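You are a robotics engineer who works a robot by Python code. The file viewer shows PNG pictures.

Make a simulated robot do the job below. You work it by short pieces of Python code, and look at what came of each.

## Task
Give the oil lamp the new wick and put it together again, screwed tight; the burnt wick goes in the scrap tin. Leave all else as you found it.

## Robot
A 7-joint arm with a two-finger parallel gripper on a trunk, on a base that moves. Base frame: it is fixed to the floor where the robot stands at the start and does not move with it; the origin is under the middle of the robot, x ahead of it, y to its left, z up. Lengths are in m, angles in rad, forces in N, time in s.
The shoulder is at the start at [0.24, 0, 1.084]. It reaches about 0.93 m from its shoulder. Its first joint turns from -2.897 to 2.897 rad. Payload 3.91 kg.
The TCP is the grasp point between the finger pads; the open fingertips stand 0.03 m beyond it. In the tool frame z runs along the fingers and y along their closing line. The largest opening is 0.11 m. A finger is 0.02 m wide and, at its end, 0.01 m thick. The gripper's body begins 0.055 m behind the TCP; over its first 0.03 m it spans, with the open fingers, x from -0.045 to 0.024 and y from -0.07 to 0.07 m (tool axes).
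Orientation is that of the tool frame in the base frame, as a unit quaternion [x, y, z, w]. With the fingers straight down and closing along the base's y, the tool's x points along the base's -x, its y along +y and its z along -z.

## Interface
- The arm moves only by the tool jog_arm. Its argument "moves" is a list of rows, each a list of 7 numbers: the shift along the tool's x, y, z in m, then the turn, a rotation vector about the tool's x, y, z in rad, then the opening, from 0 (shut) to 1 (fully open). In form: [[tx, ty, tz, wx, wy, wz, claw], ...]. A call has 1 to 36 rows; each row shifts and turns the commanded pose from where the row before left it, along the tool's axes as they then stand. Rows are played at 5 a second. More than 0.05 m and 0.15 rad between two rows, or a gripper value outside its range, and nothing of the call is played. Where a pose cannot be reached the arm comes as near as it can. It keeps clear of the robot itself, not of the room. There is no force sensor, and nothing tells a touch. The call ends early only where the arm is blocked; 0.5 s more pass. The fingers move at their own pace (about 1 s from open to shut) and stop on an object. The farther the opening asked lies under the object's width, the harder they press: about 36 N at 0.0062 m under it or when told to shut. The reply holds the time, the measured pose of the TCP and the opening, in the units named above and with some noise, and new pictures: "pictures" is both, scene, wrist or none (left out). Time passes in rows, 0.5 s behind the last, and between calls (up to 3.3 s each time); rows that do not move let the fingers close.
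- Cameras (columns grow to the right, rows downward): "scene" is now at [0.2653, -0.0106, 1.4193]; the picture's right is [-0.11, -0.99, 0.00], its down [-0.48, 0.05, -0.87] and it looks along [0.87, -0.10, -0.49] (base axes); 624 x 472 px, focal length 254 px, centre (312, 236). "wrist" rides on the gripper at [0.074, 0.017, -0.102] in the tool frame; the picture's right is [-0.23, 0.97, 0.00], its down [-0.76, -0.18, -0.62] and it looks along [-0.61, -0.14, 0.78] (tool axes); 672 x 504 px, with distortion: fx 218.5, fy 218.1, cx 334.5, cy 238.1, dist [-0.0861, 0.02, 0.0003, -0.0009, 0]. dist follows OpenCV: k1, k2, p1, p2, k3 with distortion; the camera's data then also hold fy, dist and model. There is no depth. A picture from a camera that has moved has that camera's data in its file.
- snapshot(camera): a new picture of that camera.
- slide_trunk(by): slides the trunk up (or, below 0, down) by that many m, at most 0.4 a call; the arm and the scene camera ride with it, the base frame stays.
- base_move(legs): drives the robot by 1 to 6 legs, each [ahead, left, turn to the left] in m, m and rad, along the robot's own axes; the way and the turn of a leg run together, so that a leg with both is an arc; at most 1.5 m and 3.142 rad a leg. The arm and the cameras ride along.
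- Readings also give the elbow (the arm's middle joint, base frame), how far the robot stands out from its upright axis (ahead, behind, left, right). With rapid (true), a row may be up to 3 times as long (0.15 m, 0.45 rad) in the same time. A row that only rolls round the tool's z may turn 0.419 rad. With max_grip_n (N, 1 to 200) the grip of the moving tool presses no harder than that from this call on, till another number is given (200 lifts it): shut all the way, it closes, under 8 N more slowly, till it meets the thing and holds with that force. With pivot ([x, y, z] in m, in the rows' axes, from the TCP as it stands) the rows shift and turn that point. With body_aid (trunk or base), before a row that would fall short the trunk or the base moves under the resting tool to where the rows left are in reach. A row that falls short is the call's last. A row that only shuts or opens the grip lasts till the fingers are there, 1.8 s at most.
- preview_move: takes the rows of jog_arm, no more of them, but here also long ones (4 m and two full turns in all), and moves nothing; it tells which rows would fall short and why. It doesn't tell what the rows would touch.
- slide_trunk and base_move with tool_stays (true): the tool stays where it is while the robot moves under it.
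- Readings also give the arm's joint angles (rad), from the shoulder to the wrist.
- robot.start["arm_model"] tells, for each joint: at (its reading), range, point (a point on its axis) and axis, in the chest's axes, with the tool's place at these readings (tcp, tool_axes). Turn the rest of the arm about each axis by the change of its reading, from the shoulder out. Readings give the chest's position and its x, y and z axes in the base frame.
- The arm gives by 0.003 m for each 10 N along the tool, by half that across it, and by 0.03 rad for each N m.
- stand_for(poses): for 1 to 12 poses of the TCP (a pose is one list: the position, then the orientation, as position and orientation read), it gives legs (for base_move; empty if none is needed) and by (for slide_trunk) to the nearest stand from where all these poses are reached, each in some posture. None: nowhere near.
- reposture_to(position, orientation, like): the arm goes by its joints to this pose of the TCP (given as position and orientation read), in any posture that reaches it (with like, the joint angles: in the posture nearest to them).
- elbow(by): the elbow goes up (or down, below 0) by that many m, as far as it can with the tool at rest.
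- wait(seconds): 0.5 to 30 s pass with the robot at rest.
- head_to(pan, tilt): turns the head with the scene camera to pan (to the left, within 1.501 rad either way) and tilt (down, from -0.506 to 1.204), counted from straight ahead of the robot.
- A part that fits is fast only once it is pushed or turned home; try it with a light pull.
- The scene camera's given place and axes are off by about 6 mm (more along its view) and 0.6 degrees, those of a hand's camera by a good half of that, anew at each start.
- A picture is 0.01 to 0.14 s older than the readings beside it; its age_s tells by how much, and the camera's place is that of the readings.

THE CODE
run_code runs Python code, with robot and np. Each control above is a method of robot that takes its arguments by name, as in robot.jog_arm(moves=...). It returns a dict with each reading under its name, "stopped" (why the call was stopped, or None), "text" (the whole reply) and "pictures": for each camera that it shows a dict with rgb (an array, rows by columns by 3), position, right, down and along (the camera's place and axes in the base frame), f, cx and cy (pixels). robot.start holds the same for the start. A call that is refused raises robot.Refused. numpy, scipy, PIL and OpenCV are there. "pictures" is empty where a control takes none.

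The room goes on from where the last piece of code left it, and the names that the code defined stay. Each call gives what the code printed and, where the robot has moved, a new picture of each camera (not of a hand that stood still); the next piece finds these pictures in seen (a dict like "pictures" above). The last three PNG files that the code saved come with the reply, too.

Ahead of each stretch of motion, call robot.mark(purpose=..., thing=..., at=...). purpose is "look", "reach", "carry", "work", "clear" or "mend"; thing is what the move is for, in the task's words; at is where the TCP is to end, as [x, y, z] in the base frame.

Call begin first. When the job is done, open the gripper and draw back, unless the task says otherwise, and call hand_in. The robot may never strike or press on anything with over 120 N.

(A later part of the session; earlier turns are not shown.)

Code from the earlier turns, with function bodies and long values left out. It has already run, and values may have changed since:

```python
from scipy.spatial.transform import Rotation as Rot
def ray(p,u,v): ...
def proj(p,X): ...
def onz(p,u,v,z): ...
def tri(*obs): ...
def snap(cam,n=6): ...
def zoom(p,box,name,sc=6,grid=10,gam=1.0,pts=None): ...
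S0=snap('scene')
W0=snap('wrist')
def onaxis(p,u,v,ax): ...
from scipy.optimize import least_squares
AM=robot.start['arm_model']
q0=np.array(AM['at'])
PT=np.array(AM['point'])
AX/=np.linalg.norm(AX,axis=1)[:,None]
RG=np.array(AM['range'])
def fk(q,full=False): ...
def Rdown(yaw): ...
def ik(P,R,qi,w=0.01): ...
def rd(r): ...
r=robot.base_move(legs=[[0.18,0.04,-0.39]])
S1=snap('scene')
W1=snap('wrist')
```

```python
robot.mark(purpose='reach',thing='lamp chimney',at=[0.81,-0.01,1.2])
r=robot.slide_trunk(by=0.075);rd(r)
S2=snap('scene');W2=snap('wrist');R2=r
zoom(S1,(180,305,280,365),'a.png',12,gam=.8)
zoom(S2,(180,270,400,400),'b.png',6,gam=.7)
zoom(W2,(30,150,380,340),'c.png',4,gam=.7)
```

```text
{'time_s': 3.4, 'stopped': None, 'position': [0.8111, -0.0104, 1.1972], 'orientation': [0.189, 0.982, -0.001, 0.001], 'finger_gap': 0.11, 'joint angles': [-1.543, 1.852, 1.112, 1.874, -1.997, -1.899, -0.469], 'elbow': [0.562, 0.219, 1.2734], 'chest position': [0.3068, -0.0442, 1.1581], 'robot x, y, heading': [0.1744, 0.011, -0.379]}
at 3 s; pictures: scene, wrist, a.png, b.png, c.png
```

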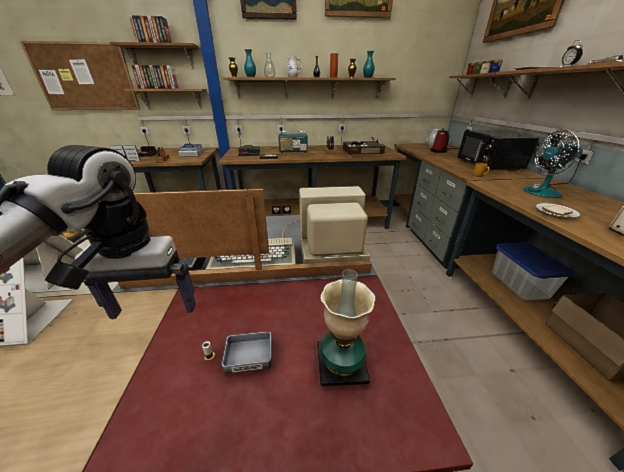

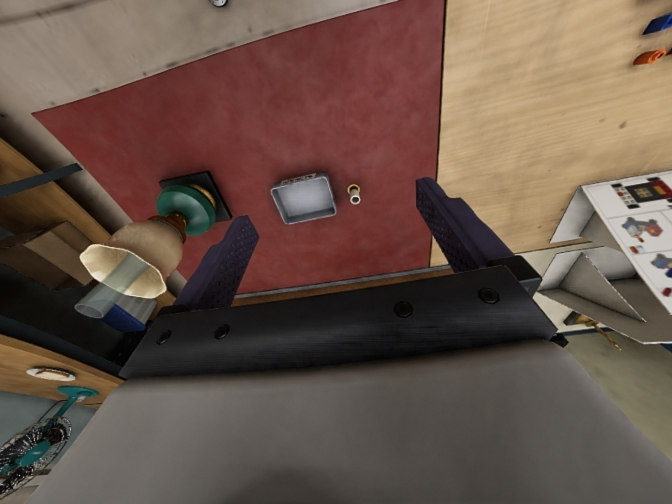

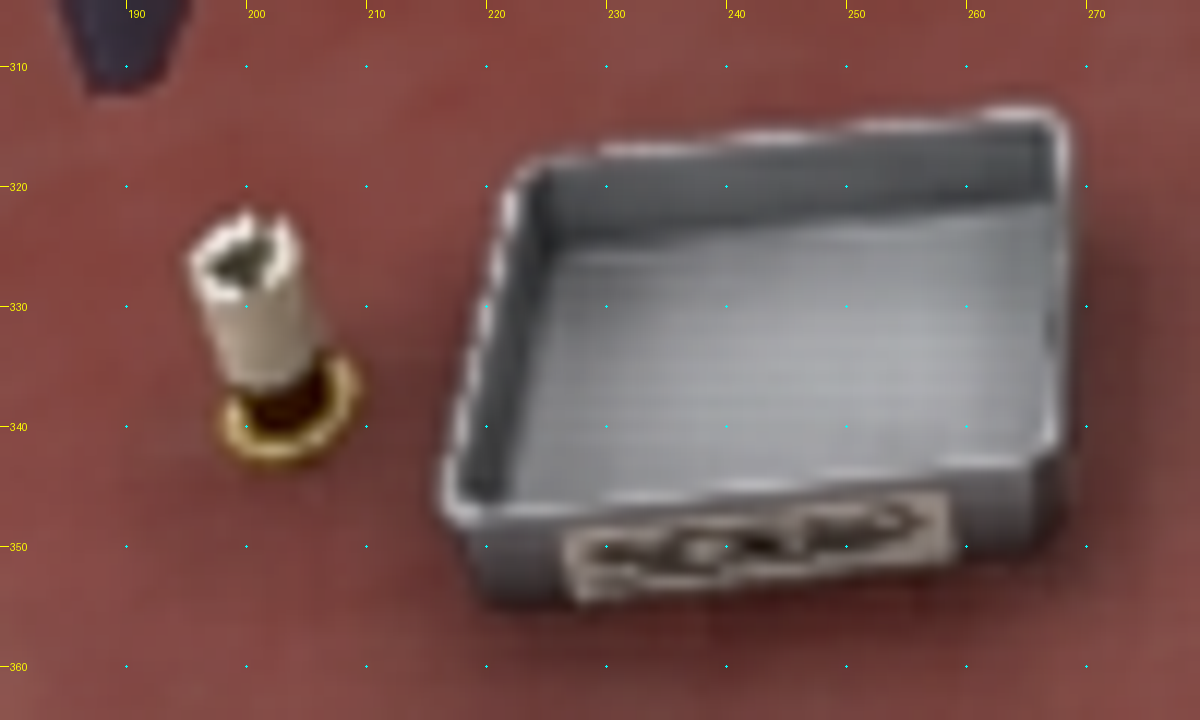

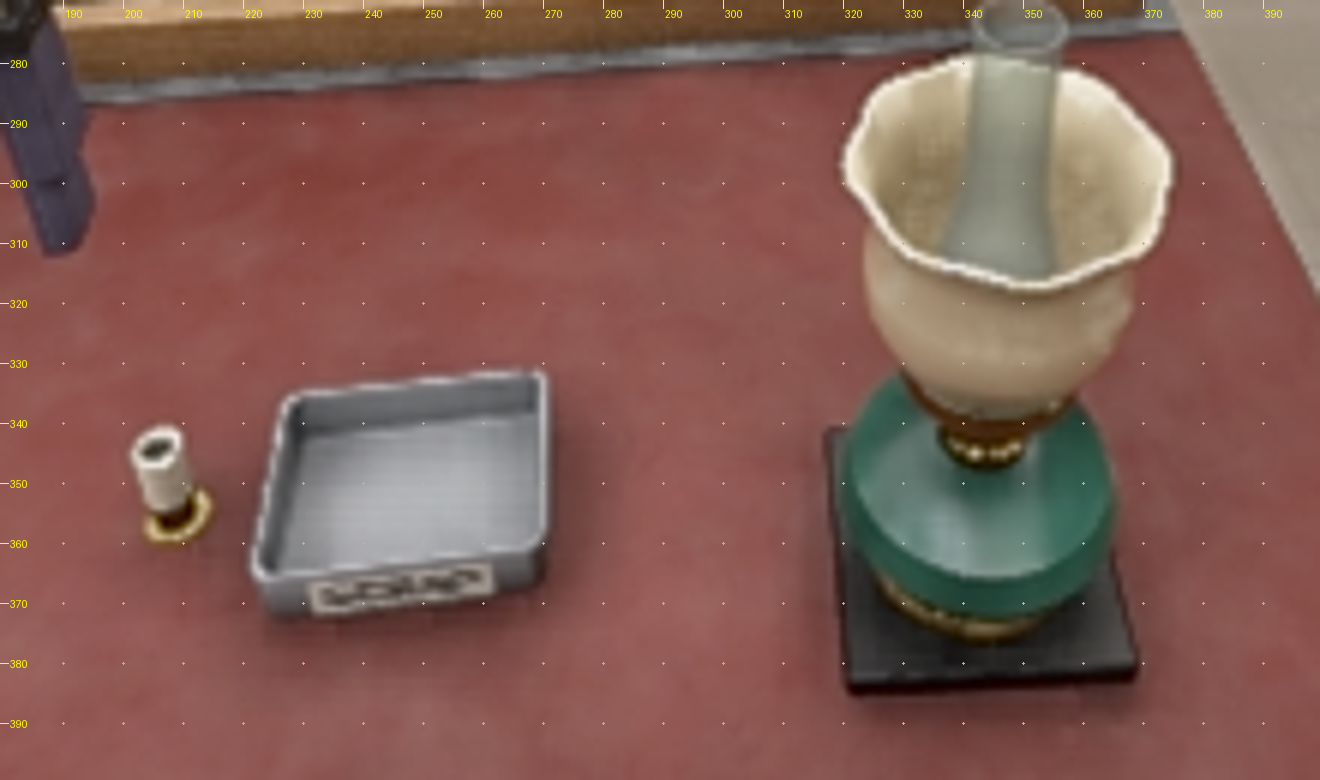

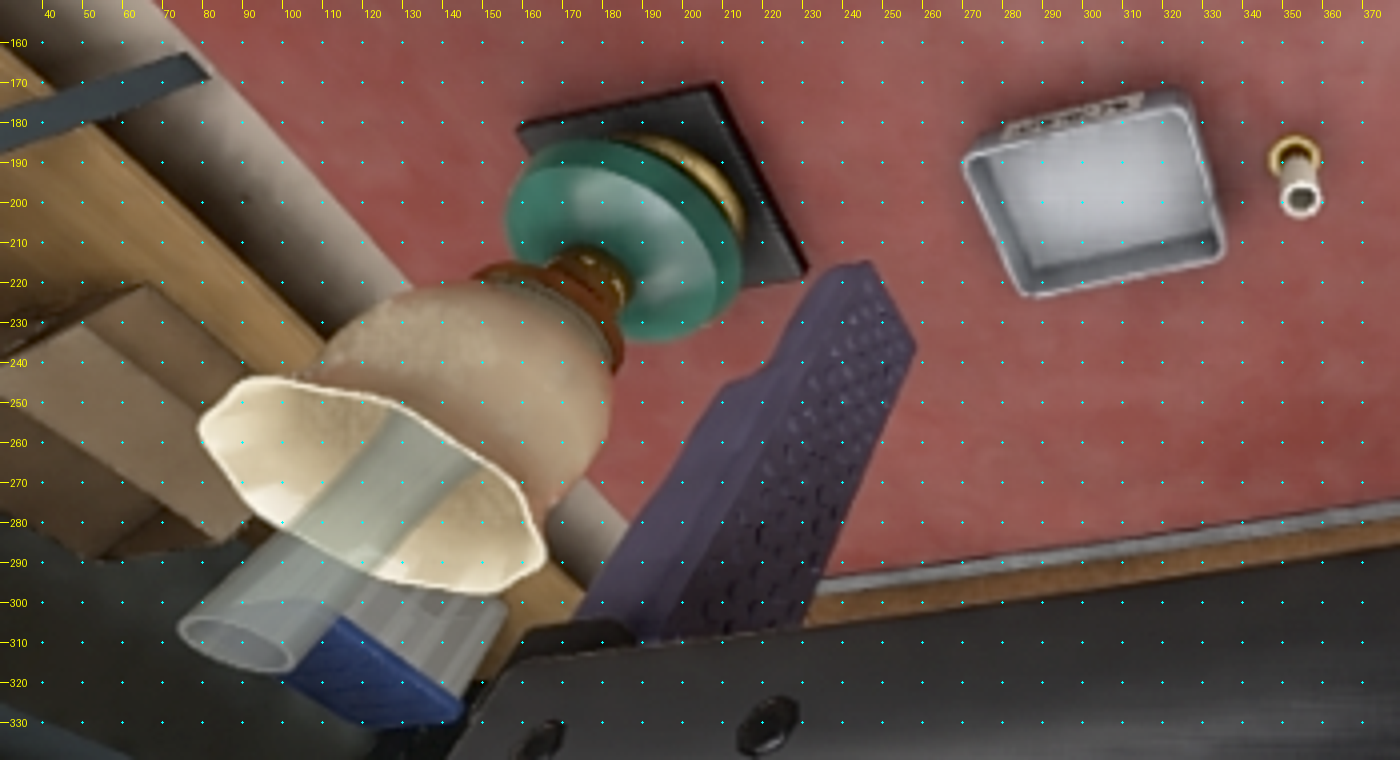

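```python
V=dict(S0=S0,W0=W0,S1=S1,W1=W1,S2=S2,W2=W2)
OBS=dict(
 p1=dict(S0=(439.5,335.3),W0=(86.8,236.3),S1=(372,363),W1=(136,197.7),S2=(368.8,380),W2=(158.3,182.3)),
 p2=dict(S0=(391.3,323.5),W0=(139.5,245.5),S1=(321,365),W1=(188.8,187.8),S2=(320.6,382.3),W2=(206,172.5)),
 p3=dict(S0=(393.7,294.7),W0=(154,278),S1=(317.6,324),W1=(217.5,237),S2=(316.8,341),W2=(229,218.5)),
 wt=dict(S0=(301.4,270.2),W1=(357.9,218.5),S1=(199.8,326.2),S2=(205.5,344),W2=(354.8,199)),
 wb=dict(S0=(301.5,281.0),W0=(267.5,287.7),W1=(355.9,205.3),S1=(203.6,338.2),S2=(209,355.5),W2=(353.2,189.5)),
 ct=dict(S0=(439.8,223.5),S1=(352,245),S2=(349.5,273.7),W2=(88.5,310.5)),
 lab1=dict(S0=(317.6,290.3),S1=(226.3,348.7),W1=(312.6,193.3),S2=(230.7,366.3)),
 lab2=dict(S0=(342.5,294.7),S1=(258.6,345.3),W1=(272.2,201.6),S2=(261.7,363)),
 tc=dict(S0=(201.8,339.8),W0=(359,203.5)),
)
def corr(p,e):
    B=np.array([p['right'],p['down'],p['along']]).T
    U,_,Vt=np.linalg.svd(B);B=U@Vt
    q=dict(p);q['position']=np.array(p['position'])+B@e[:3];B2=B@Rot.from_rotvec(e[3:6]).as_matrix()
    q['right'],q['down'],q['along']=B2.T;return q
# wrist camera in tool frame
def TR(r): return np.array(r['position']),Rot.from_quat(r['orientation']).as_matrix()
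P,R=TR(robot.start);w=robot.start['pictures']['wrist']
WT=dict(w);WT['position']=R.T@(w['position']-P)
for k in ['right','down','along']:WT[k]=R.T@w[k]
print(WT['position'])
FT=[((1,-1),(247,214.3)),((-1,-1),(258.6,236.5)),((1,1),(415.5,178.5)),((-1,1),(415.5,205))]
print(proj(WT,[[a*.01,b*.055,.03] for (a,b),_ in FT]))
def BA(useF=True):
    names=list(OBS);vn=list(V)
    X0=[tri(*[(V[k],*uv) for k,uv in OBS[n].items()])[0] for n in names]
    def unpack(x):
        es,ew=x[:6],x[6:12];pv=x[14:14+6*len(vn)].reshape(-1,6);X=x[14+6*len(vn):].reshape(-1,3)
        C={k:corr(corr(V[k],es if k[0]=='S' else ew),pv[i]) for i,k in enumerate(vn)}
        return es,ew,pv,X,C
    def f(x):
        es,ew,pv,X,C=unpack(x)
        r=[es/[.005,.005,.008,.008,.008,.008],ew/[.003,.003,.004,.005,.005,.005],(pv/[.0006,.0006,.0006,.001,.001,.001]).ravel(),x[12:14]/[.001,.001]]
        for n,Xi in zip(names,X):
            for k,uv in OBS[n].items(): r.append((proj(C[k],Xi)[0]-uv)/.4)
        if useF:
            c=corr(WT,ew)
            for (a,b),uv in FT: r.append((proj(c,[a*(.01+x[12]),b*.055,.03+x[13]])[0]-uv)/.8)
        return np.concatenate(r)
    s=least_squares(f,np.r_[np.zeros(14+6*len(vn)),np.ravel(X0)],x_scale=1e-3)
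    es,ew,pv,X,C=unpack(s.x);cov=np.sqrt(np.diag(np.linalg.inv(s.jac.T@s.jac)))
    print('cost',s.cost,'es',es.round(4),'ew',ew.round(4),s.x[12:14].round(4))
    for i,(n,Xi) in enumerate(zip(names,X)): print(n,Xi.round(4),cov[14+6*len(vn)+3*i:][:3].round(4),{k:(proj(C[k],Xi)[0]-uv).round(1).tolist() for k,uv in OBS[n].items()})
    return es,ew,dict(zip(names,X)),C
BA(False);ES,EW,XP,C=BA(True)
```

```text
[ 0.07279705  0.0162     -0.1015458 ]
[[255.94728322 207.54774482]
 [267.48282353 229.90060382]
 [416.86052231 173.64832975]
 [417.08814598 200.82150855]]
cost 15.187843219427824 es [ 0.002   0.0006 -0.0101 -0.0122  0.0084  0.0017] ew [ 0.0012 -0.0003  0.0007  0.0001  0.0017  0.0002] [-0. -0.]
p1 [ 0.6792 -0.4162  0.8412] [0.003  0.0026 0.0047] {'S0': [-0.4, 0.0], 'W0': [-0.1, -0.0], 'S1': [0.3, -0.3], 'W1': [0.1, 0.0], 'S2': [0.1, 0.1], 'W2': [-0.0, -0.2]}
p2 [ 0.734  -0.302   0.8423] [0.0031 0.0025 0.0045] {'S0': [0.2, -0.4], 'W0': [0.1, -0.2], 'S1': [0.1, -0.2], 'W1': [-0.0, -0.3], 'S2': [-0.0, -0.0], 'W2': [0.1, -0.0]}
p3 [ 0.8441 -0.3544  0.845 ] [0.0036 0.0029 0.0047] {'S0': [0.2, -0.2], 'W0': [-0.2, 0.5], 'S1': [-0.1, 0.2], 'W1': [0.0, -0.2], 'S2': [0.4, 0.2], 'W2': [0.5, -0.1]}
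wt [ 0.9606 -0.0609  0.8808] [0.0044 0.003  0.0049] {'S0': [-0.1, 0.1], 'W1': [-0.0, 0.1], 'S1': [-0.1, -0.1], 'S2': [-0.0, 0.2], 'W2': [-0.1, 0.2]}
wb [ 0.9603 -0.0609  0.8327] [0.0043 0.0031 0.0047] {'S0': [0.0, 0.2], 'W0': [0.3, 0.1], 'W1': [-0.1, 0.2], 'S1': [-0.0, 0.0], 'S2': [-0.0, -0.3], 'W2': [-0.2, -0.4]}
ct [ 0.762  -0.3852  1.1459] [0.0029 0.003  0.0036] {'S0': [0.2, -0.2], 'S1': [-0.0, 0.4], 'S2': [-0.2, -0.1], 'W2': [0.0, 0.1]}
lab1 [ 0.8799 -0.1078  0.8552] [0.0039 0.0028 0.0047] {'S0': [0.2, 0.4], 'S1': [-0.2, -0.2], 'W1': [-0.0, -0.1], 'S2': [-0.0, -0.1]}
lab2 [ 0.8497 -0.1832  0.855 ] [0.0036 0.0027 0.0045] {'S0': [-0.1, 0.6], 'S1': [-0.0, 0.0], 'W1': [-0.2, 0.4], 'S2': [-0.3, 0.0]}
tc [0.7552 0.2333 0.824 ] [0.0048 0.0035 0.0061] {'S0': [0.1, -0.1], 'W0': [0.0, -0.1]}
cost 19.546838604322012 es [ 0.0011  0.0055 -0.0067 -0.0139  0.0081  0.0028] ew [ 0.0034 -0.0042  0.0066  0.0009  0.0021  0.0011] [-0.0005 -0.0008]
p1 [ 0.6804 -0.416   0.8321] [0.0017 0.0019 0.003 ] {'S0': [-0.4, 0.0], 'W0': [-0.1, -0.0], 'S1': [0.3, -0.3], 'W1': [0.1, 0.0], 'S2': [0.1, 0.1], 'W2': [-0.1, -0.2]}
p2 [ 0.7354 -0.3013  0.8333] [0.0016 0.0016 0.0027] {'S0': [0.2, -0.3], 'W0': [0.1, -0.2], 'S1': [0.1, -0.2], 'W1': [-0.0, -0.2], 'S2': [-0.0, -0.0], 'W2': [0.0, -0.0]}
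p3 [ 0.8459 -0.3541  0.8358] [0.0019 0.0019 0.003 ] {'S0': [0.2, -0.2], 'W0': [-0.2, 0.5], 'S1': [-0.1, 0.2], 'W1': [0.0, -0.2], 'S2': [0.4, 0.2], 'W2': [0.5, -0.1]}
wt [ 0.9632 -0.0595  0.8719] [0.0026 0.0013 0.0036] {'S0': [-0.1, 0.1], 'W1': [-0.0, 0.0], 'S1': [-0.1, -0.1], 'S2': [-0.0, 0.2], 'W2': [-0.1, 0.2]}
wb [ 0.9628 -0.0595  0.8238] [0.0023 0.0014 0.0031] {'S0': [0.0, 0.1], 'W0': [0.3, 0.1], 'W1': [-0.1, 0.2], 'S1': [-0.0, 0.0], 'S2': [-0.0, -0.3], 'W2': [-0.2, -0.4]}
ct [ 0.7637 -0.3852  1.1379] [0.0013 0.0022 0.0019] {'S0': [0.2, -0.2], 'S1': [-0.0, 0.4], 'S2': [-0.2, -0.1], 'W2': [0.0, 0.1]}
lab1 [ 0.8821 -0.1066  0.8463] [0.002  0.0014 0.0031] {'S0': [0.2, 0.3], 'S1': [-0.2, -0.2], 'W1': [-0.0, -0.1], 'S2': [-0.0, -0.1]}
lab2 [ 0.8517 -0.1822  0.8461] [0.0018 0.0015 0.0029] {'S0': [-0.1, 0.5], 'S1': [-0.0, 0.0], 'W1': [-0.2, 0.4], 'S2': [-0.3, -0.0]}
tc [0.7568 0.2357 0.8156] [0.0034 0.0014 0.0052] {'S0': [0.0, -0.1], 'W0': [0.0, -0.1]}
at 3 s; pictures: none, as the robot has not moved
```

```python
from scipy.spatial.transform import Slerp
def meas(n=8):
    rs=[robot.snapshot(camera='scene') for i in range(n)]
    P=np.array([r['position'] for r in rs]);Q=Rot.from_quat([r['orientation'] for r in rs])
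    return P.mean(0),Q.mean().as_matrix(),P.std(0),np.mean([r['finger_gap'] for r in rs])
r=robot.snapshot(camera='scene');print(r['text'])
try:
    print(meas(16))
except Exception as e: print('ERR',e)
print([robot.snapshot(camera='wrist')['pictures']['wrist']['position'] for i in range(4)])
```

```text
taken
ERR 'position'
[array([0.7488, 0.0307, 1.2992]), array([0.7488, 0.0307, 1.2992]), array([0.7488, 0.0307, 1.2992]), array([0.7488, 0.0307, 1.2992])]
at 3 s; pictures: none, as the robot has not moved
```

```python
HD=-0.379
CMD=dict(P=np.array([0.8112,-0.0113,1.1978]),R=Rot.from_quat(R2['orientation']).as_matrix(),g=1.0)
LOG=[]
def plan(wps,v=0.04,w=0.13,start=None,ease=True,blend=0.03):
    """wps: list of (P,R,g); returns list of poses along a rounded path"""
    st=start or CMD
    Ps=[st['P']];Rs=[st['R']];gs=[st['g']]
    for P,R,g in wps:
        Ps.append(np.array(P,float) if P is not None else Ps[-1]);Rs.append(R if R is not None else Rs[-1]);gs.append(g if g is not None else gs[-1])
    vs=v if np.ndim(v) else [v]*len(wps)
    L=[max(np.linalg.norm(Ps[i+1]-Ps[i])/vs[i],Rot.from_matrix(Rs[i].T@Rs[i+1]).magnitude()/w,1e-3) for i in range(len(wps))]
    T=np.r_[0,np.cumsum(L)];sl=Slerp(T,Rot.from_matrix(np.array(Rs)));Ps=np.array(Ps)
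    n=int(np.ceil(T[-1]+(1.0 if ease else 0)))
    sp=np.ones(n)
    if ease and n>2: sp[0]=sp[-1]=.5
    ts=np.cumsum(sp)/sp.sum()*T[-1];ts[-1]=T[-1]
    out=[]
    for t in ts:
        h=min(t,T[-1]-t,0.6 if blend else 0)
        tt=np.linspace(t-h,t+h,9)
        P=np.array([np.interp(tt,T,Ps[:,k]).mean() for k in range(3)])
        out.append((P,sl(min(t,T[-1])).as_matrix(),float(np.interp(t,T,gs))))
    return out
def torows(poses,start=None):
    st=start or CMD;P0,R0=st['P'],st['R'];rows=[]
    for P,R,g in poses:
        rows.append([*(R0.T@(P-P0)),*Rot.from_matrix(R0.T@R).as_rotvec(),float(np.clip(g,0,1))]);P0,R0=P,R
    return [[float(x) for x in r] for r in rows]
def play(poses,**kw):
    global LAST
    for i in range(0,len(poses),36):
        ch=poses[i:i+36]
        r=robot.jog_arm(moves=torows(ch),**kw);LAST=r
        CMD['P'],CMD['R'],CMD['g']=ch[-1]
        P,R=TR(r);LOG.append((dict(CMD),r))
        print('t',r['time_s'],'pos',P,'err mm',((P-CMD['P'])*1000).round(1),'rot err',Rot.from_matrix(R@CMD['R'].T).as_rotvec().round(3),'gap',r['finger_gap'],'q',r['joint angles'],'chest',r['chest position'],'stopped',r['stopped'])
        if r['stopped']: print(r['text']);break
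    return r
def go(wps,v=0.04,w=0.13,blend=0.03,**kw): return play(plan(wps,v,w,blend=blend),**kw)
def prev(wps,v=0.04,w=0.13):
    print(robot.preview_move(moves=torows(plan(wps,v,w))[:36])['text'])
tgt=[0.763,-0.385,1.205]
prev([(tgt,Rdown(HD),0.65)])
robot.mark(purpose='reach',thing='lamp chimney',at=tgt)
r=go([(tgt,Rdown(HD),0.65)],pictures='wrist')
print(r['text'])
P,R=TR(r);print(R.T@(r['pictures']['wrist']['position']-P))
V['W3']=W3=snap('wrist');V['S3']=S3=snap('scene');print(R.T@(W3['position']-P))
zoom(W3,(230,40,450,260),'a.png',5,gam=.8)
```

```text
every row is in reach
t 6.5 pos [ 0.7638 -0.3875  1.2062] err mm [ 0.8 -2.5  1.2] rot err [ 0.     0.    -0.001] gap 0.0712 q [-0.625, 2.037, 1.314, 1.66, -2.068, -1.758, -1.141] chest [0.3066, -0.0442, 1.1579] stopped None
time_s: 6.5
position: [0.7638, -0.3875, 1.2062]
orientation: [0.189, 0.982, 0.0, 0.0]
finger_gap: 0.0712
joint angles: [-0.625, 2.037, 1.314, 1.66, -2.068, -1.758, -1.141]
elbow: [0.7137, -0.0374, 1.3235]
joints allow a turn about the tool's z of: [4.189, -1.92]
trunk travel left (down, up): [-0.674, 0.008]
robot x, y, heading: [0.1744, 0.011, -0.379]
stands out: [0.739, 0.34, 0.34, 0.34]
chest position: [0.3066, -0.0442, 1.1579]
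chest axes: [[0.929, -0.3701, 0.0], [0.3701, 0.929, 0.0], [0.0, 0.0, 1.0]]
head pan, tilt: [-0.112, 0.508]
[ 0.07321545  0.01854906 -0.101     ]
[ 0.07321545  0.01854906 -0.101     ]
at 7 s; pictures: scene, wrist, a.png
```

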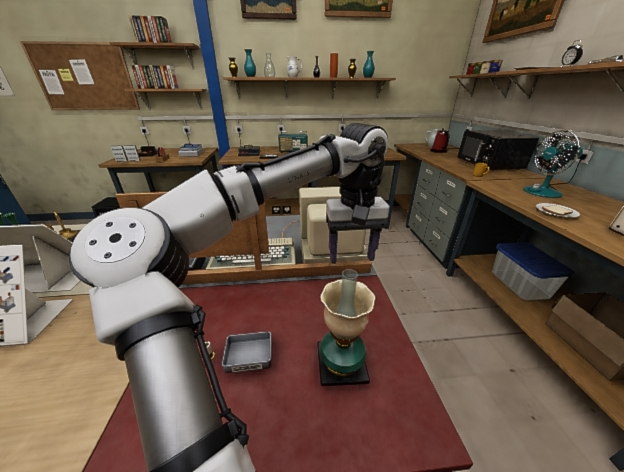

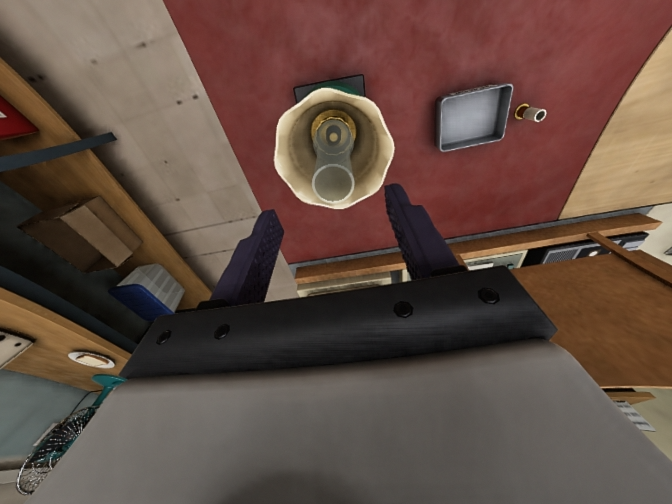

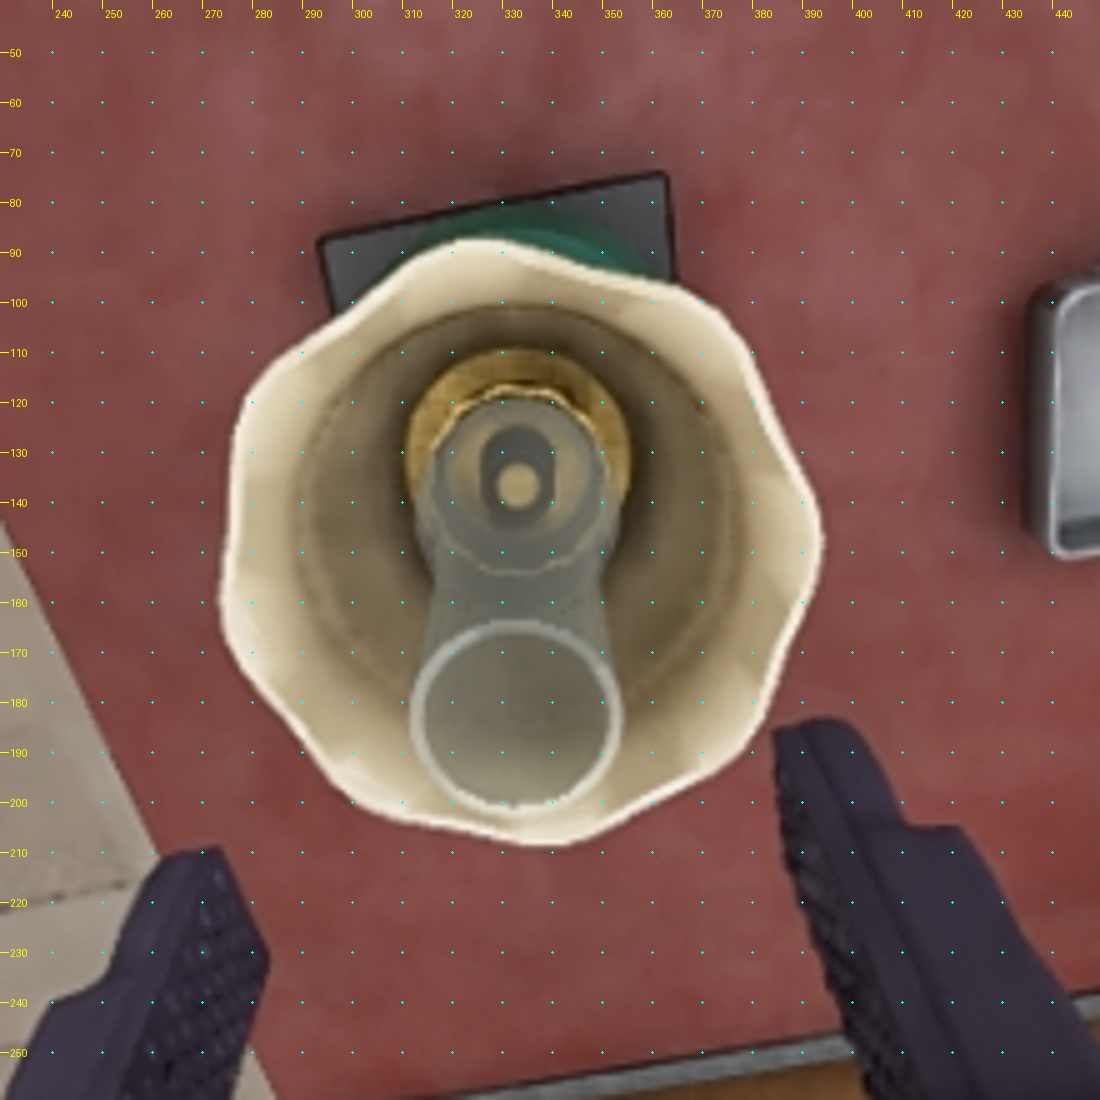

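```python
zoom(W3,(425,70,565,165),'a.png',9,gam=.8)
zoom(S3,(310,195,400,320),'b.png',9,gam=.8)
zoom(W3,(295,95,375,210),'c.png',10,gam=1.0)
```

```text
at 7 s; pictures: a.png, b.png, c.png
```

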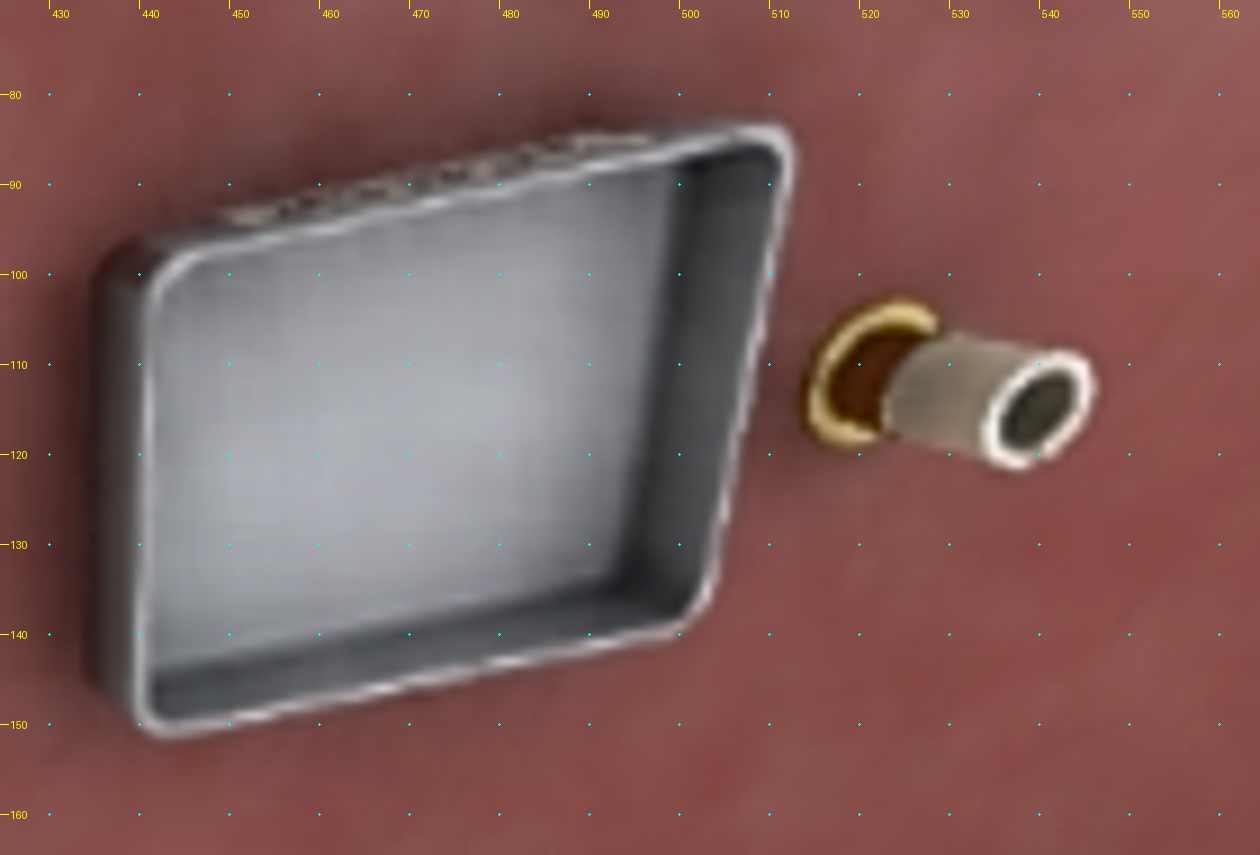

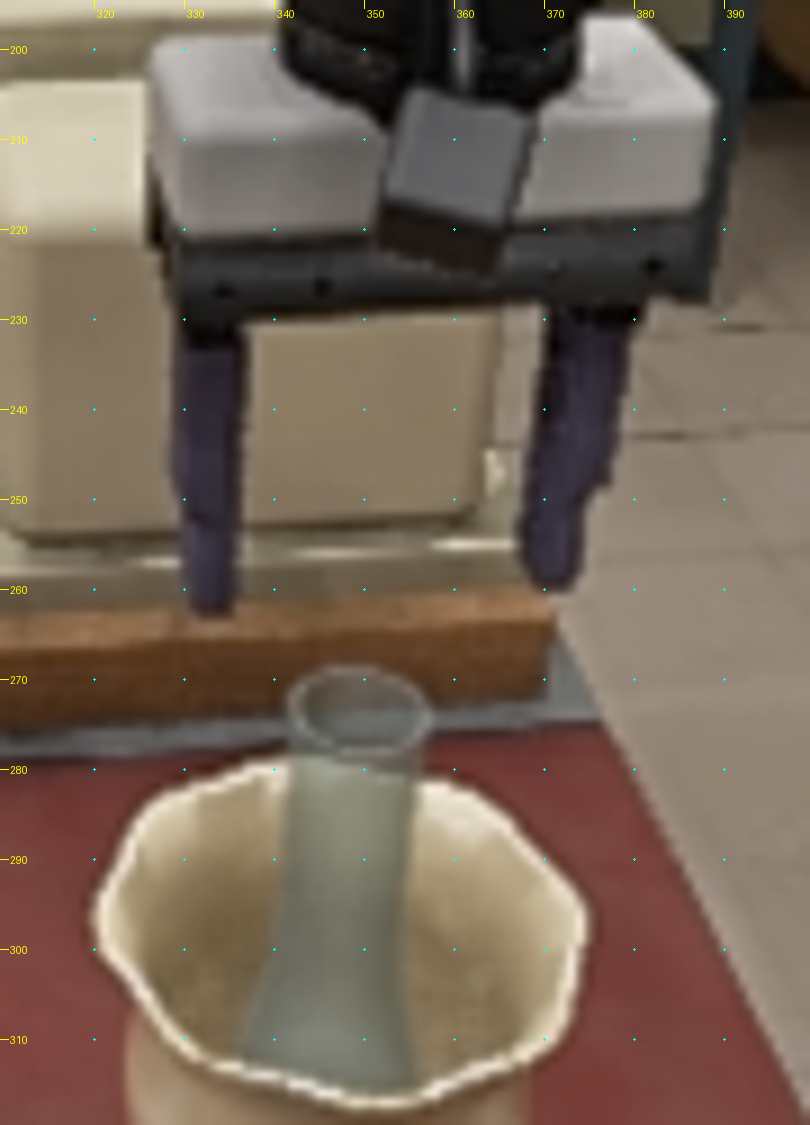

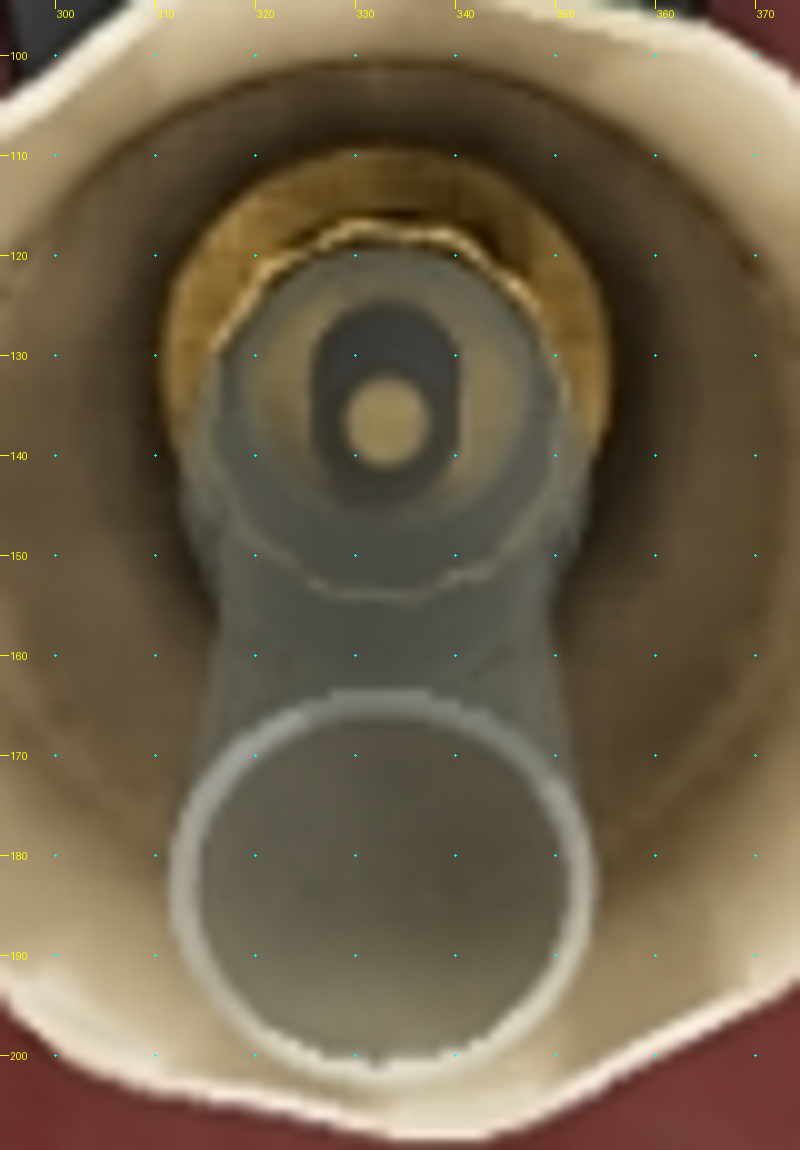

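```python
OBS['p1']['W3']=(293.8,88.0);OBS['p2']['W3']=(362,75);OBS['ct']['W3']=(332.6,182.7)
OBS['wt']['W3']=(539.8,115);OBS['wb']['W3']=(522,110.8)
OFF=np.array([0.0732,0.0168,-0.1016])
WT['position']=OFF.copy()
def tcp_from_cam(w):
    B=np.array([w['right'],w['down'],w['along']]).T;Bt=np.array([WT['right'],WT['down'],WT['along']]).T
    U,_,Vt=np.linalg.svd(B@Bt.T);R=U@Vt
    return w['position']-R@OFF,R
FT=[((1,-.055),(247,214.3)),((-1,-.055),(258.6,236.5)),((1,.055),(415.5,178.5)),((-1,.055),(415.5,205)),
    ((1,-.0357),(273.5,208.8)),((-1,-.0357),(283.5,231.5)),((1,.0357),(384.3,186))]
FS=[('S3','W3',(1,.0357),(335.3,262.8)),('S3','W3',(1,-.0357),(368.2,260.2))]
def BA(useF=True,extra=None,verbose=True):
    names=list(OBS);vn=list(V)
    X0=[tri(*[(V[k],*uv) for k,uv in OBS[n].items()])[0] for n in names]
    def unpack(x):
        es,ew=x[:6],x[6:12];pv=x[15:15+6*len(vn)].reshape(-1,6);X=x[15+6*len(vn):].reshape(-1,3)
        C={k:corr(corr(V[k],es if k[0]=='S' else ew),pv[i]) for i,k in enumerate(vn)}
        return es,ew,pv,X,C
    def f(x):
        es,ew,pv,X,C=unpack(x);D=dict(zip(names,X))
        r=[es/[.005,.005,.008,.008,.008,.008],ew/[.003,.003,.004,.005,.005,.005],(pv/[.0005,.0005,.0005,.001,.001,.001]).ravel(),x[12:15]/[.001,.003,.001]]
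        for n,Xi in zip(names,X):
            for k,uv in OBS[n].items(): r.append((proj(C[k],Xi)[0]-uv)/.4)
        r.append(np.array([D['p1'][2]-D['p2'][2],D['p3'][2]-D['p2'][2],D['lab1'][2]-D['lab2'][2]])/.0003)
        r.append((D['wt']-D['wb'])[:2]/.0003);r.append(((D['p1']+D['p3'])/2-D['ct'])[:2]/.0015)
        if extra: r.append(extra(D))
        if useF:
            c=corr(WT,ew)
            for (a,b),uv in FT: r.append((proj(c,[a*(.01+x[12]),b+np.sign(b)*x[14],.03+x[13]])[0]-uv)/.7)
            for ks,kw,(a,b),uv in FS:
                P,R=tcp_from_cam(V[kw]);r.append((proj(C[ks],P+R@[a*(.01+x[12]),b+np.sign(b)*x[14],.03+x[13]])[0]-uv)/.7)
        return np.concatenate(r)
    s=least_squares(f,np.r_[np.zeros(15+6*len(vn)),np.ravel(X0)],x_scale=1e-3)
    es,ew,pv,X,C=unpack(s.x);cov=np.sqrt(np.diag(np.linalg.inv(s.jac.T@s.jac)))
    print('cost',s.cost,'es',es.round(4),'ew',ew.round(4),cov[6:12].round(4),s.x[12:15].round(4))
    for i,(n,Xi) in enumerate(zip(names,X)): print(n,Xi.round(4),cov[15+6*len(vn)+3*i:][:3].round(4),{k:(proj(C[k],Xi)[0]-uv).round(1).tolist() for k,uv in OBS[n].items()} if verbose else '')
    return es,ew,dict(zip(names,X)),C
BA(False,verbose=False);ES,EW,XP,C=BA(True)
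for k in ['W0','W1','W2','W3']: print(tcp_from_cam(V[k])[0].round(4))
```

```text
cost 21.64420325590735 es [ 0.0016  0.0007 -0.0092 -0.0147  0.0081  0.0015] ew [ 0.0012 -0.0001  0.0009  0.0037  0.0037  0.0005] [0.0022 0.0023 0.0031 0.0026 0.0022 0.0018] [0. 0. 0.]
p1 [ 0.6791 -0.4148  0.8398] [0.0024 0.0021 0.0034] 
p2 [ 0.7337 -0.3018  0.8399] [0.0024 0.0021 0.0034] 
p3 [ 0.8452 -0.3555  0.8401] [0.0026 0.0023 0.0034] 
wt [ 0.961  -0.0599  0.8781] [0.0027 0.0024 0.0034] 
wb [ 0.9609 -0.0599  0.8298] [0.0027 0.0024 0.0035] 
ct [ 0.7623 -0.3847  1.1443] [0.0023 0.0021 0.0032] 
lab1 [ 0.8801 -0.1071  0.8526] [0.0027 0.0023 0.0035] 
lab2 [ 0.8497 -0.1825  0.8526] [0.0026 0.0023 0.0035] 
tc [0.7553 0.2345 0.8213] [0.0039 0.0025 0.0054] 
cost 25.867672293837693 es [ 0.0006  0.0031 -0.0072 -0.0153  0.0081  0.0019] ew [ 0.0026 -0.0018  0.0038  0.004   0.0037  0.001 ] [0.0004 0.0014 0.002  0.0026 0.0021 0.0015] [-0.0005 -0.0033  0.0005]
p1 [ 0.68   -0.4141  0.8359] [0.0012 0.001  0.0026] {'S0': [-0.7, -0.1], 'W0': [-0.2, 0.2], 'S1': [0.0, -0.3], 'W1': [0.0, 0.0], 'S2': [-0.2, 0.1], 'W2': [-0.1, -0.2], 'W3': [-0.5, -0.1]}
p2 [ 0.7347 -0.301   0.836 ] [0.0012 0.0009 0.0026] {'S0': [0.3, -0.3], 'W0': [-0.0, -0.2], 'S1': [0.3, -0.1], 'W1': [-0.1, -0.2], 'S2': [0.1, -0.0], 'W2': [-0.0, 0.0], 'W3': [0.5, 0.0]}
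p3 [ 0.8463 -0.3548  0.8361] [0.0014 0.0011 0.0026] {'S0': [0.4, 0.1], 'W0': [0.0, 0.3], 'S1': [0.2, 0.3], 'W1': [0.3, -0.2], 'S2': [0.7, 0.3], 'W2': [0.7, -0.0]}
wt [ 0.9623 -0.059   0.8743] [0.0014 0.001  0.0026] {'S0': [-0.2, 0.1], 'W1': [-0.1, -0.1], 'S1': [-0.1, -0.1], 'S2': [-0.0, 0.2], 'W2': [-0.2, 0.1], 'W3': [0.1, -0.0]}
wb [ 0.9622 -0.0589  0.8259] [0.0014 0.001  0.0027] {'S0': [-0.0, 0.1], 'W0': [0.4, 0.2], 'W1': [-0.1, 0.2], 'S1': [-0.1, 0.0], 'S2': [-0.1, -0.3], 'W2': [-0.2, -0.3], 'W3': [-0.2, 0.1]}
ct [ 0.7634 -0.384   1.1407] [0.0009 0.0008 0.0024] {'S0': [0.3, -0.3], 'S1': [-0.1, 0.4], 'S2': [-0.3, -0.1], 'W2': [-0.0, -0.0], 'W3': [-0.1, 0.0]}
lab1 [ 0.8814 -0.1061  0.8487] [0.0015 0.001  0.0028] {'S0': [0.2, 0.3], 'S1': [-0.2, -0.2], 'W1': [-0.0, -0.1], 'S2': [-0.0, -0.1]}
lab2 [ 0.8509 -0.1816  0.8487] [0.0014 0.0011 0.0028] {'S0': [-0.1, 0.5], 'S1': [-0.0, 0.0], 'W1': [-0.2, 0.4], 'S2': [-0.3, 0.0]}
tc [0.7562 0.2358 0.8176] [0.0031 0.0011 0.0049] {'S0': [0.0, -0.1], 'W0': [0.0, -0.1]}
[0.5958 0.2164 1.1224]
[ 0.8106 -0.0111  1.1222]
[ 0.8109 -0.0121  1.1978]
[ 0.7644 -0.386   1.2056]
at 7 s; pictures: none, as the robot has not moved
```

```python
LA=np.array([0.7633,-0.3843])
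def circ(p,uvs,ax=LA):
    def f(x): return [np.linalg.norm(onz(p,u,v,x[0])[:2]-ax)-x[1] for u,v in uvs]
    s=least_squares(f,[1.0,.03]);return s.x.round(4),np.abs(s.fun).max().round(4)
w=C['W3']
print('chim top outer',circ(w,[(311.5,182),(354,183),(332,163.4),(332,202.6)]))
print('crown',circ(w,[(333,117),(332.5,154.3),(315.5,136),(350.7,135)]))
print('shade bottom opening',circ(w,[(333,109),(310.5,131),(355.6,131),(316,116),(350,116.5)]))
print('shade neck inner',circ(w,[(333,100.3),(288.5,146),(377.5,146),(303,110),(363,111.5)]))
print('rim',circ(w,[(324,87.3),(372,101),(394,147),(379,188),(338,208.5),(298,198),(273.6,161),(279,119)]))
print('spreader',circ(w,[(329,136.6),(337.5,136.6),(333.2,132),(333.2,141.2)]))
print('wick top',circ(w,[(325.7,137),(340.5,137),(333.2,145.5)]))
def ring(z,r,ax=LA,n=60):
    t=np.linspace(0,2*np.pi,n,endpoint=False);return np.c_[ax[0]+r*np.cos(t),ax[1]+r*np.sin(t),np.full(n,z)]
# silhouette envelopes
def env(p,u,v,zs,ax=LA): return np.array([np.linalg.norm(onz(p,u,v,z)[:2]-ax) for z in zs])
zs=np.arange(0.93,1.10,0.005)
sil={'W1':[(159.5,273),(159.5,282),(157.5,291),(153.5,299),(147,305.5),(141,311.5),(137,317),(135.8,322),(136,327),(110,246.5),(100,249),(90,253),(80,259.5),(72,266.5),(64,274),(57,280),(50,283.5)],
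 'W0':[(96.5,312),(95.8,320),(93,328),(88,334),(81,340.5),(74,346),(68,353),(64.5,359),(50,294.5),(40,297),(30,300.8),(20,306),(10,312),(0,318.5)]}
E={k:np.min([env(C[k],u,v,zs) for u,v in uv],0) for k,uv in sil.items()}
for i,z in enumerate(zs): print(round(z,3),[round(E[k][i],4) for k in E])
```

```text
chim top outer (array([1.1429, 0.0166]), np.float64(0.0006))
crown (array([0.9867, 0.0243]), np.float64(0.0005))
shade bottom opening (array([0.9696, 0.0324]), np.float64(0.0005))
shade neck inner (array([1.0496, 0.0503]), np.float64(0.0007))
rim (array([1.075 , 0.0628]), np.float64(0.0006))
spreader (array([0.9879, 0.0059]), np.float64(0.0006))
wick top (array([0.9951, 0.0099]), np.float64(0.0003))
0.93 [np.float64(0.0751), np.float64(0.1209)]
0.935 [np.float64(0.0682), np.float64(0.1083)]
0.94 [np.float64(0.0616), np.float64(0.096)]
0.945 [np.float64(0.0554), np.float64(0.084)]
0.95 [np.float64(0.0499), np.float64(0.0725)]
0.955 [np.float64(0.0452), np.float64(0.0617)]
0.96 [np.float64(0.0417), np.float64(0.0522)]
0.965 [np.float64(0.0396), np.float64(0.0448)]
0.97 [np.float64(0.0392), np.float64(0.0405)]
0.975 [np.float64(0.0405), np.float64(0.0405)]
0.98 [np.float64(0.0434), np.float64(0.0425)]
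0.985 [np.float64(0.047), np.float64(0.0473)]
0.99 [np.float64(0.0492), np.float64(0.049)]
0.995 [np.float64(0.0514), np.float64(0.0517)]
1.0 [np.float64(0.0527), np.float64(0.0526)]
1.005 [np.float64(0.0539), np.float64(0.0546)]
1.01 [np.float64(0.0544), np.float64(0.0538)]
1.015 [np.float64(0.0538), np.float64(0.057)]
1.02 [np.float64(0.0549), np.float64(0.0543)]
1.025 [np.float64(0.053), np.float64(0.0565)]
1.03 [np.float64(0.0533), np.float64(0.0546)]
1.035 [np.float64(0.0525), np.float64(0.0553)]
1.04 [np.float64(0.0515), np.float64(0.0539)]
1.045 [np.float64(0.0517), np.float64(0.0545)]
1.05 [np.float64(0.0508), np.float64(0.0576)]
1.055 [np.float64(0.0522), np.float64(0.0543)]
1.06 [np.float64(0.0531), np.float64(0.0582)]
1.065 [np.float64(0.0569), np.float64(0.0572)]
1.07 [np.float64(0.0617), np.float64(0.0616)]
1.075 [np.float64(0.0661), np.float64(0.0722)]
1.08 [np.float64(0.0728), np.float64(0.0869)]
1.085 [np.float64(0.0811), np.float64(0.1039)]
1.09 [np.float64(0.0906), np.float64(0.1222)]
1.095 [np.float64(0.101), np.float64(0.1414)]
1.1 [np.float64(0.112), np.float64(0.1612)]
at 7 s; pictures: none, as the robot has not moved
```

```python
WC=corr(WT,EW)
def tcp_from_C(w):
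    B=np.array([w['right'],w['down'],w['along']]).T;Bt=np.array([WC['right'],WC['down'],WC['along']]).T
    R=B@Bt.T;return w['position']-R@WC['position'],R
Pn,Rn=tcp_from_C(C['W3']);print(Pn,Rot.from_matrix(Rn@CMD['R'].T).as_rotvec())
CMD['P']=Pn.copy()
def ab(a,b,z): return np.array([0.1744+a*np.cos(HD)-b*np.sin(HD),0.011+a*np.sin(HD)+b*np.cos(HD),z])
def wcam(P=None,R=None,rgb=None):
    P=CMD['P'] if P is None else P;R=CMD['R'] if R is None else R
    w=dict(WC);w['position']=P+R@WC['position']
    for k in ['right','down','along']: w[k]=R@WC[k]
    w['rgb']=rgb;return w
PG_CH=np.r_[LA,1.118]
robot.mark(purpose='reach',thing='lamp chimney',at=PG_CH.tolist())
r=go([(PG_CH,None,0.48)],v=0.03)
V['W4']=W4=snap('wrist');print(tcp_from_cam(W4)[0]-CMD['P'])
w=wcam(rgb=W4['rgb'])
pts=proj(w,np.r_[ring(1.142,.0166),ring(0.9867,.0243),ring(0.9696,.0324),ring(1.075,.0628)])
zoom(w,(200,70,470,340),'a.png',4,gam=.8,pts=pts,grid=20)
```

```text
[ 0.76426414 -0.38612261  1.20573138] [-0.00086736  0.00024244 -0.00221609]
t 7.7 pos [ 0.7607 -0.3858  1.1162] err mm [-2.6 -1.5 -1.8] rot err [ 0.002  0.002 -0.001] gap 0.0528 q [-0.646, 1.922, 1.415, 1.812, -1.95, -1.632, -1.204] chest [0.3072, -0.0457, 1.1592] stopped None
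[-0.00241536 -0.00105564 -0.00043798]
at 8 s; pictures: scene, wrist, a.png
```

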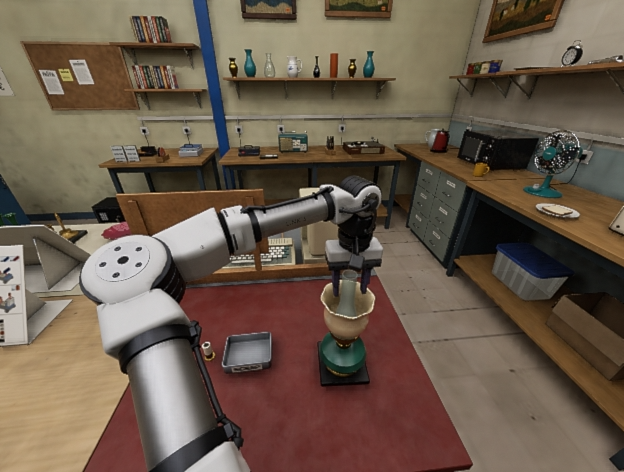

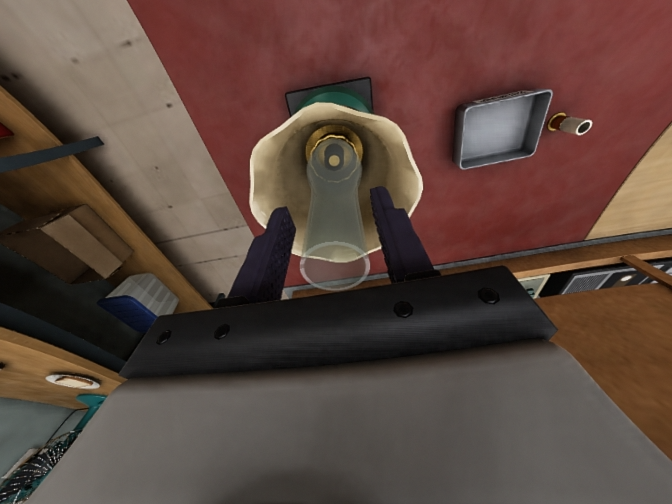

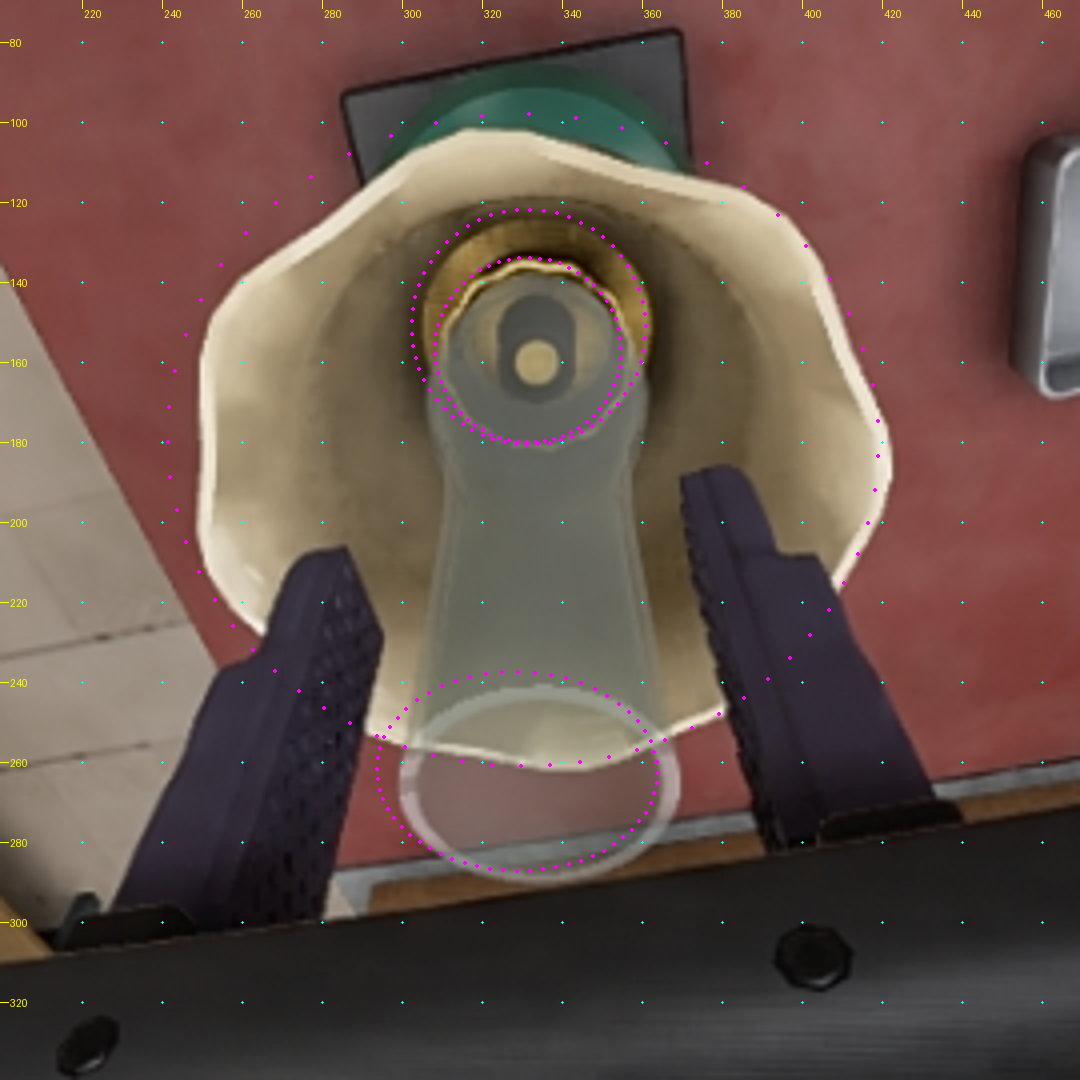

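```python
zoom(W4,(530,95,610,150),'a.png',12,gam=.8)
zoom(W4,(275,65,385,185),'b.png',9,gam=.8)
zoom(W4,(270,175,400,305),'c.png',8,gam=.8)
```

```text
at 8 s; pictures: a.png, b.png, c.png
```

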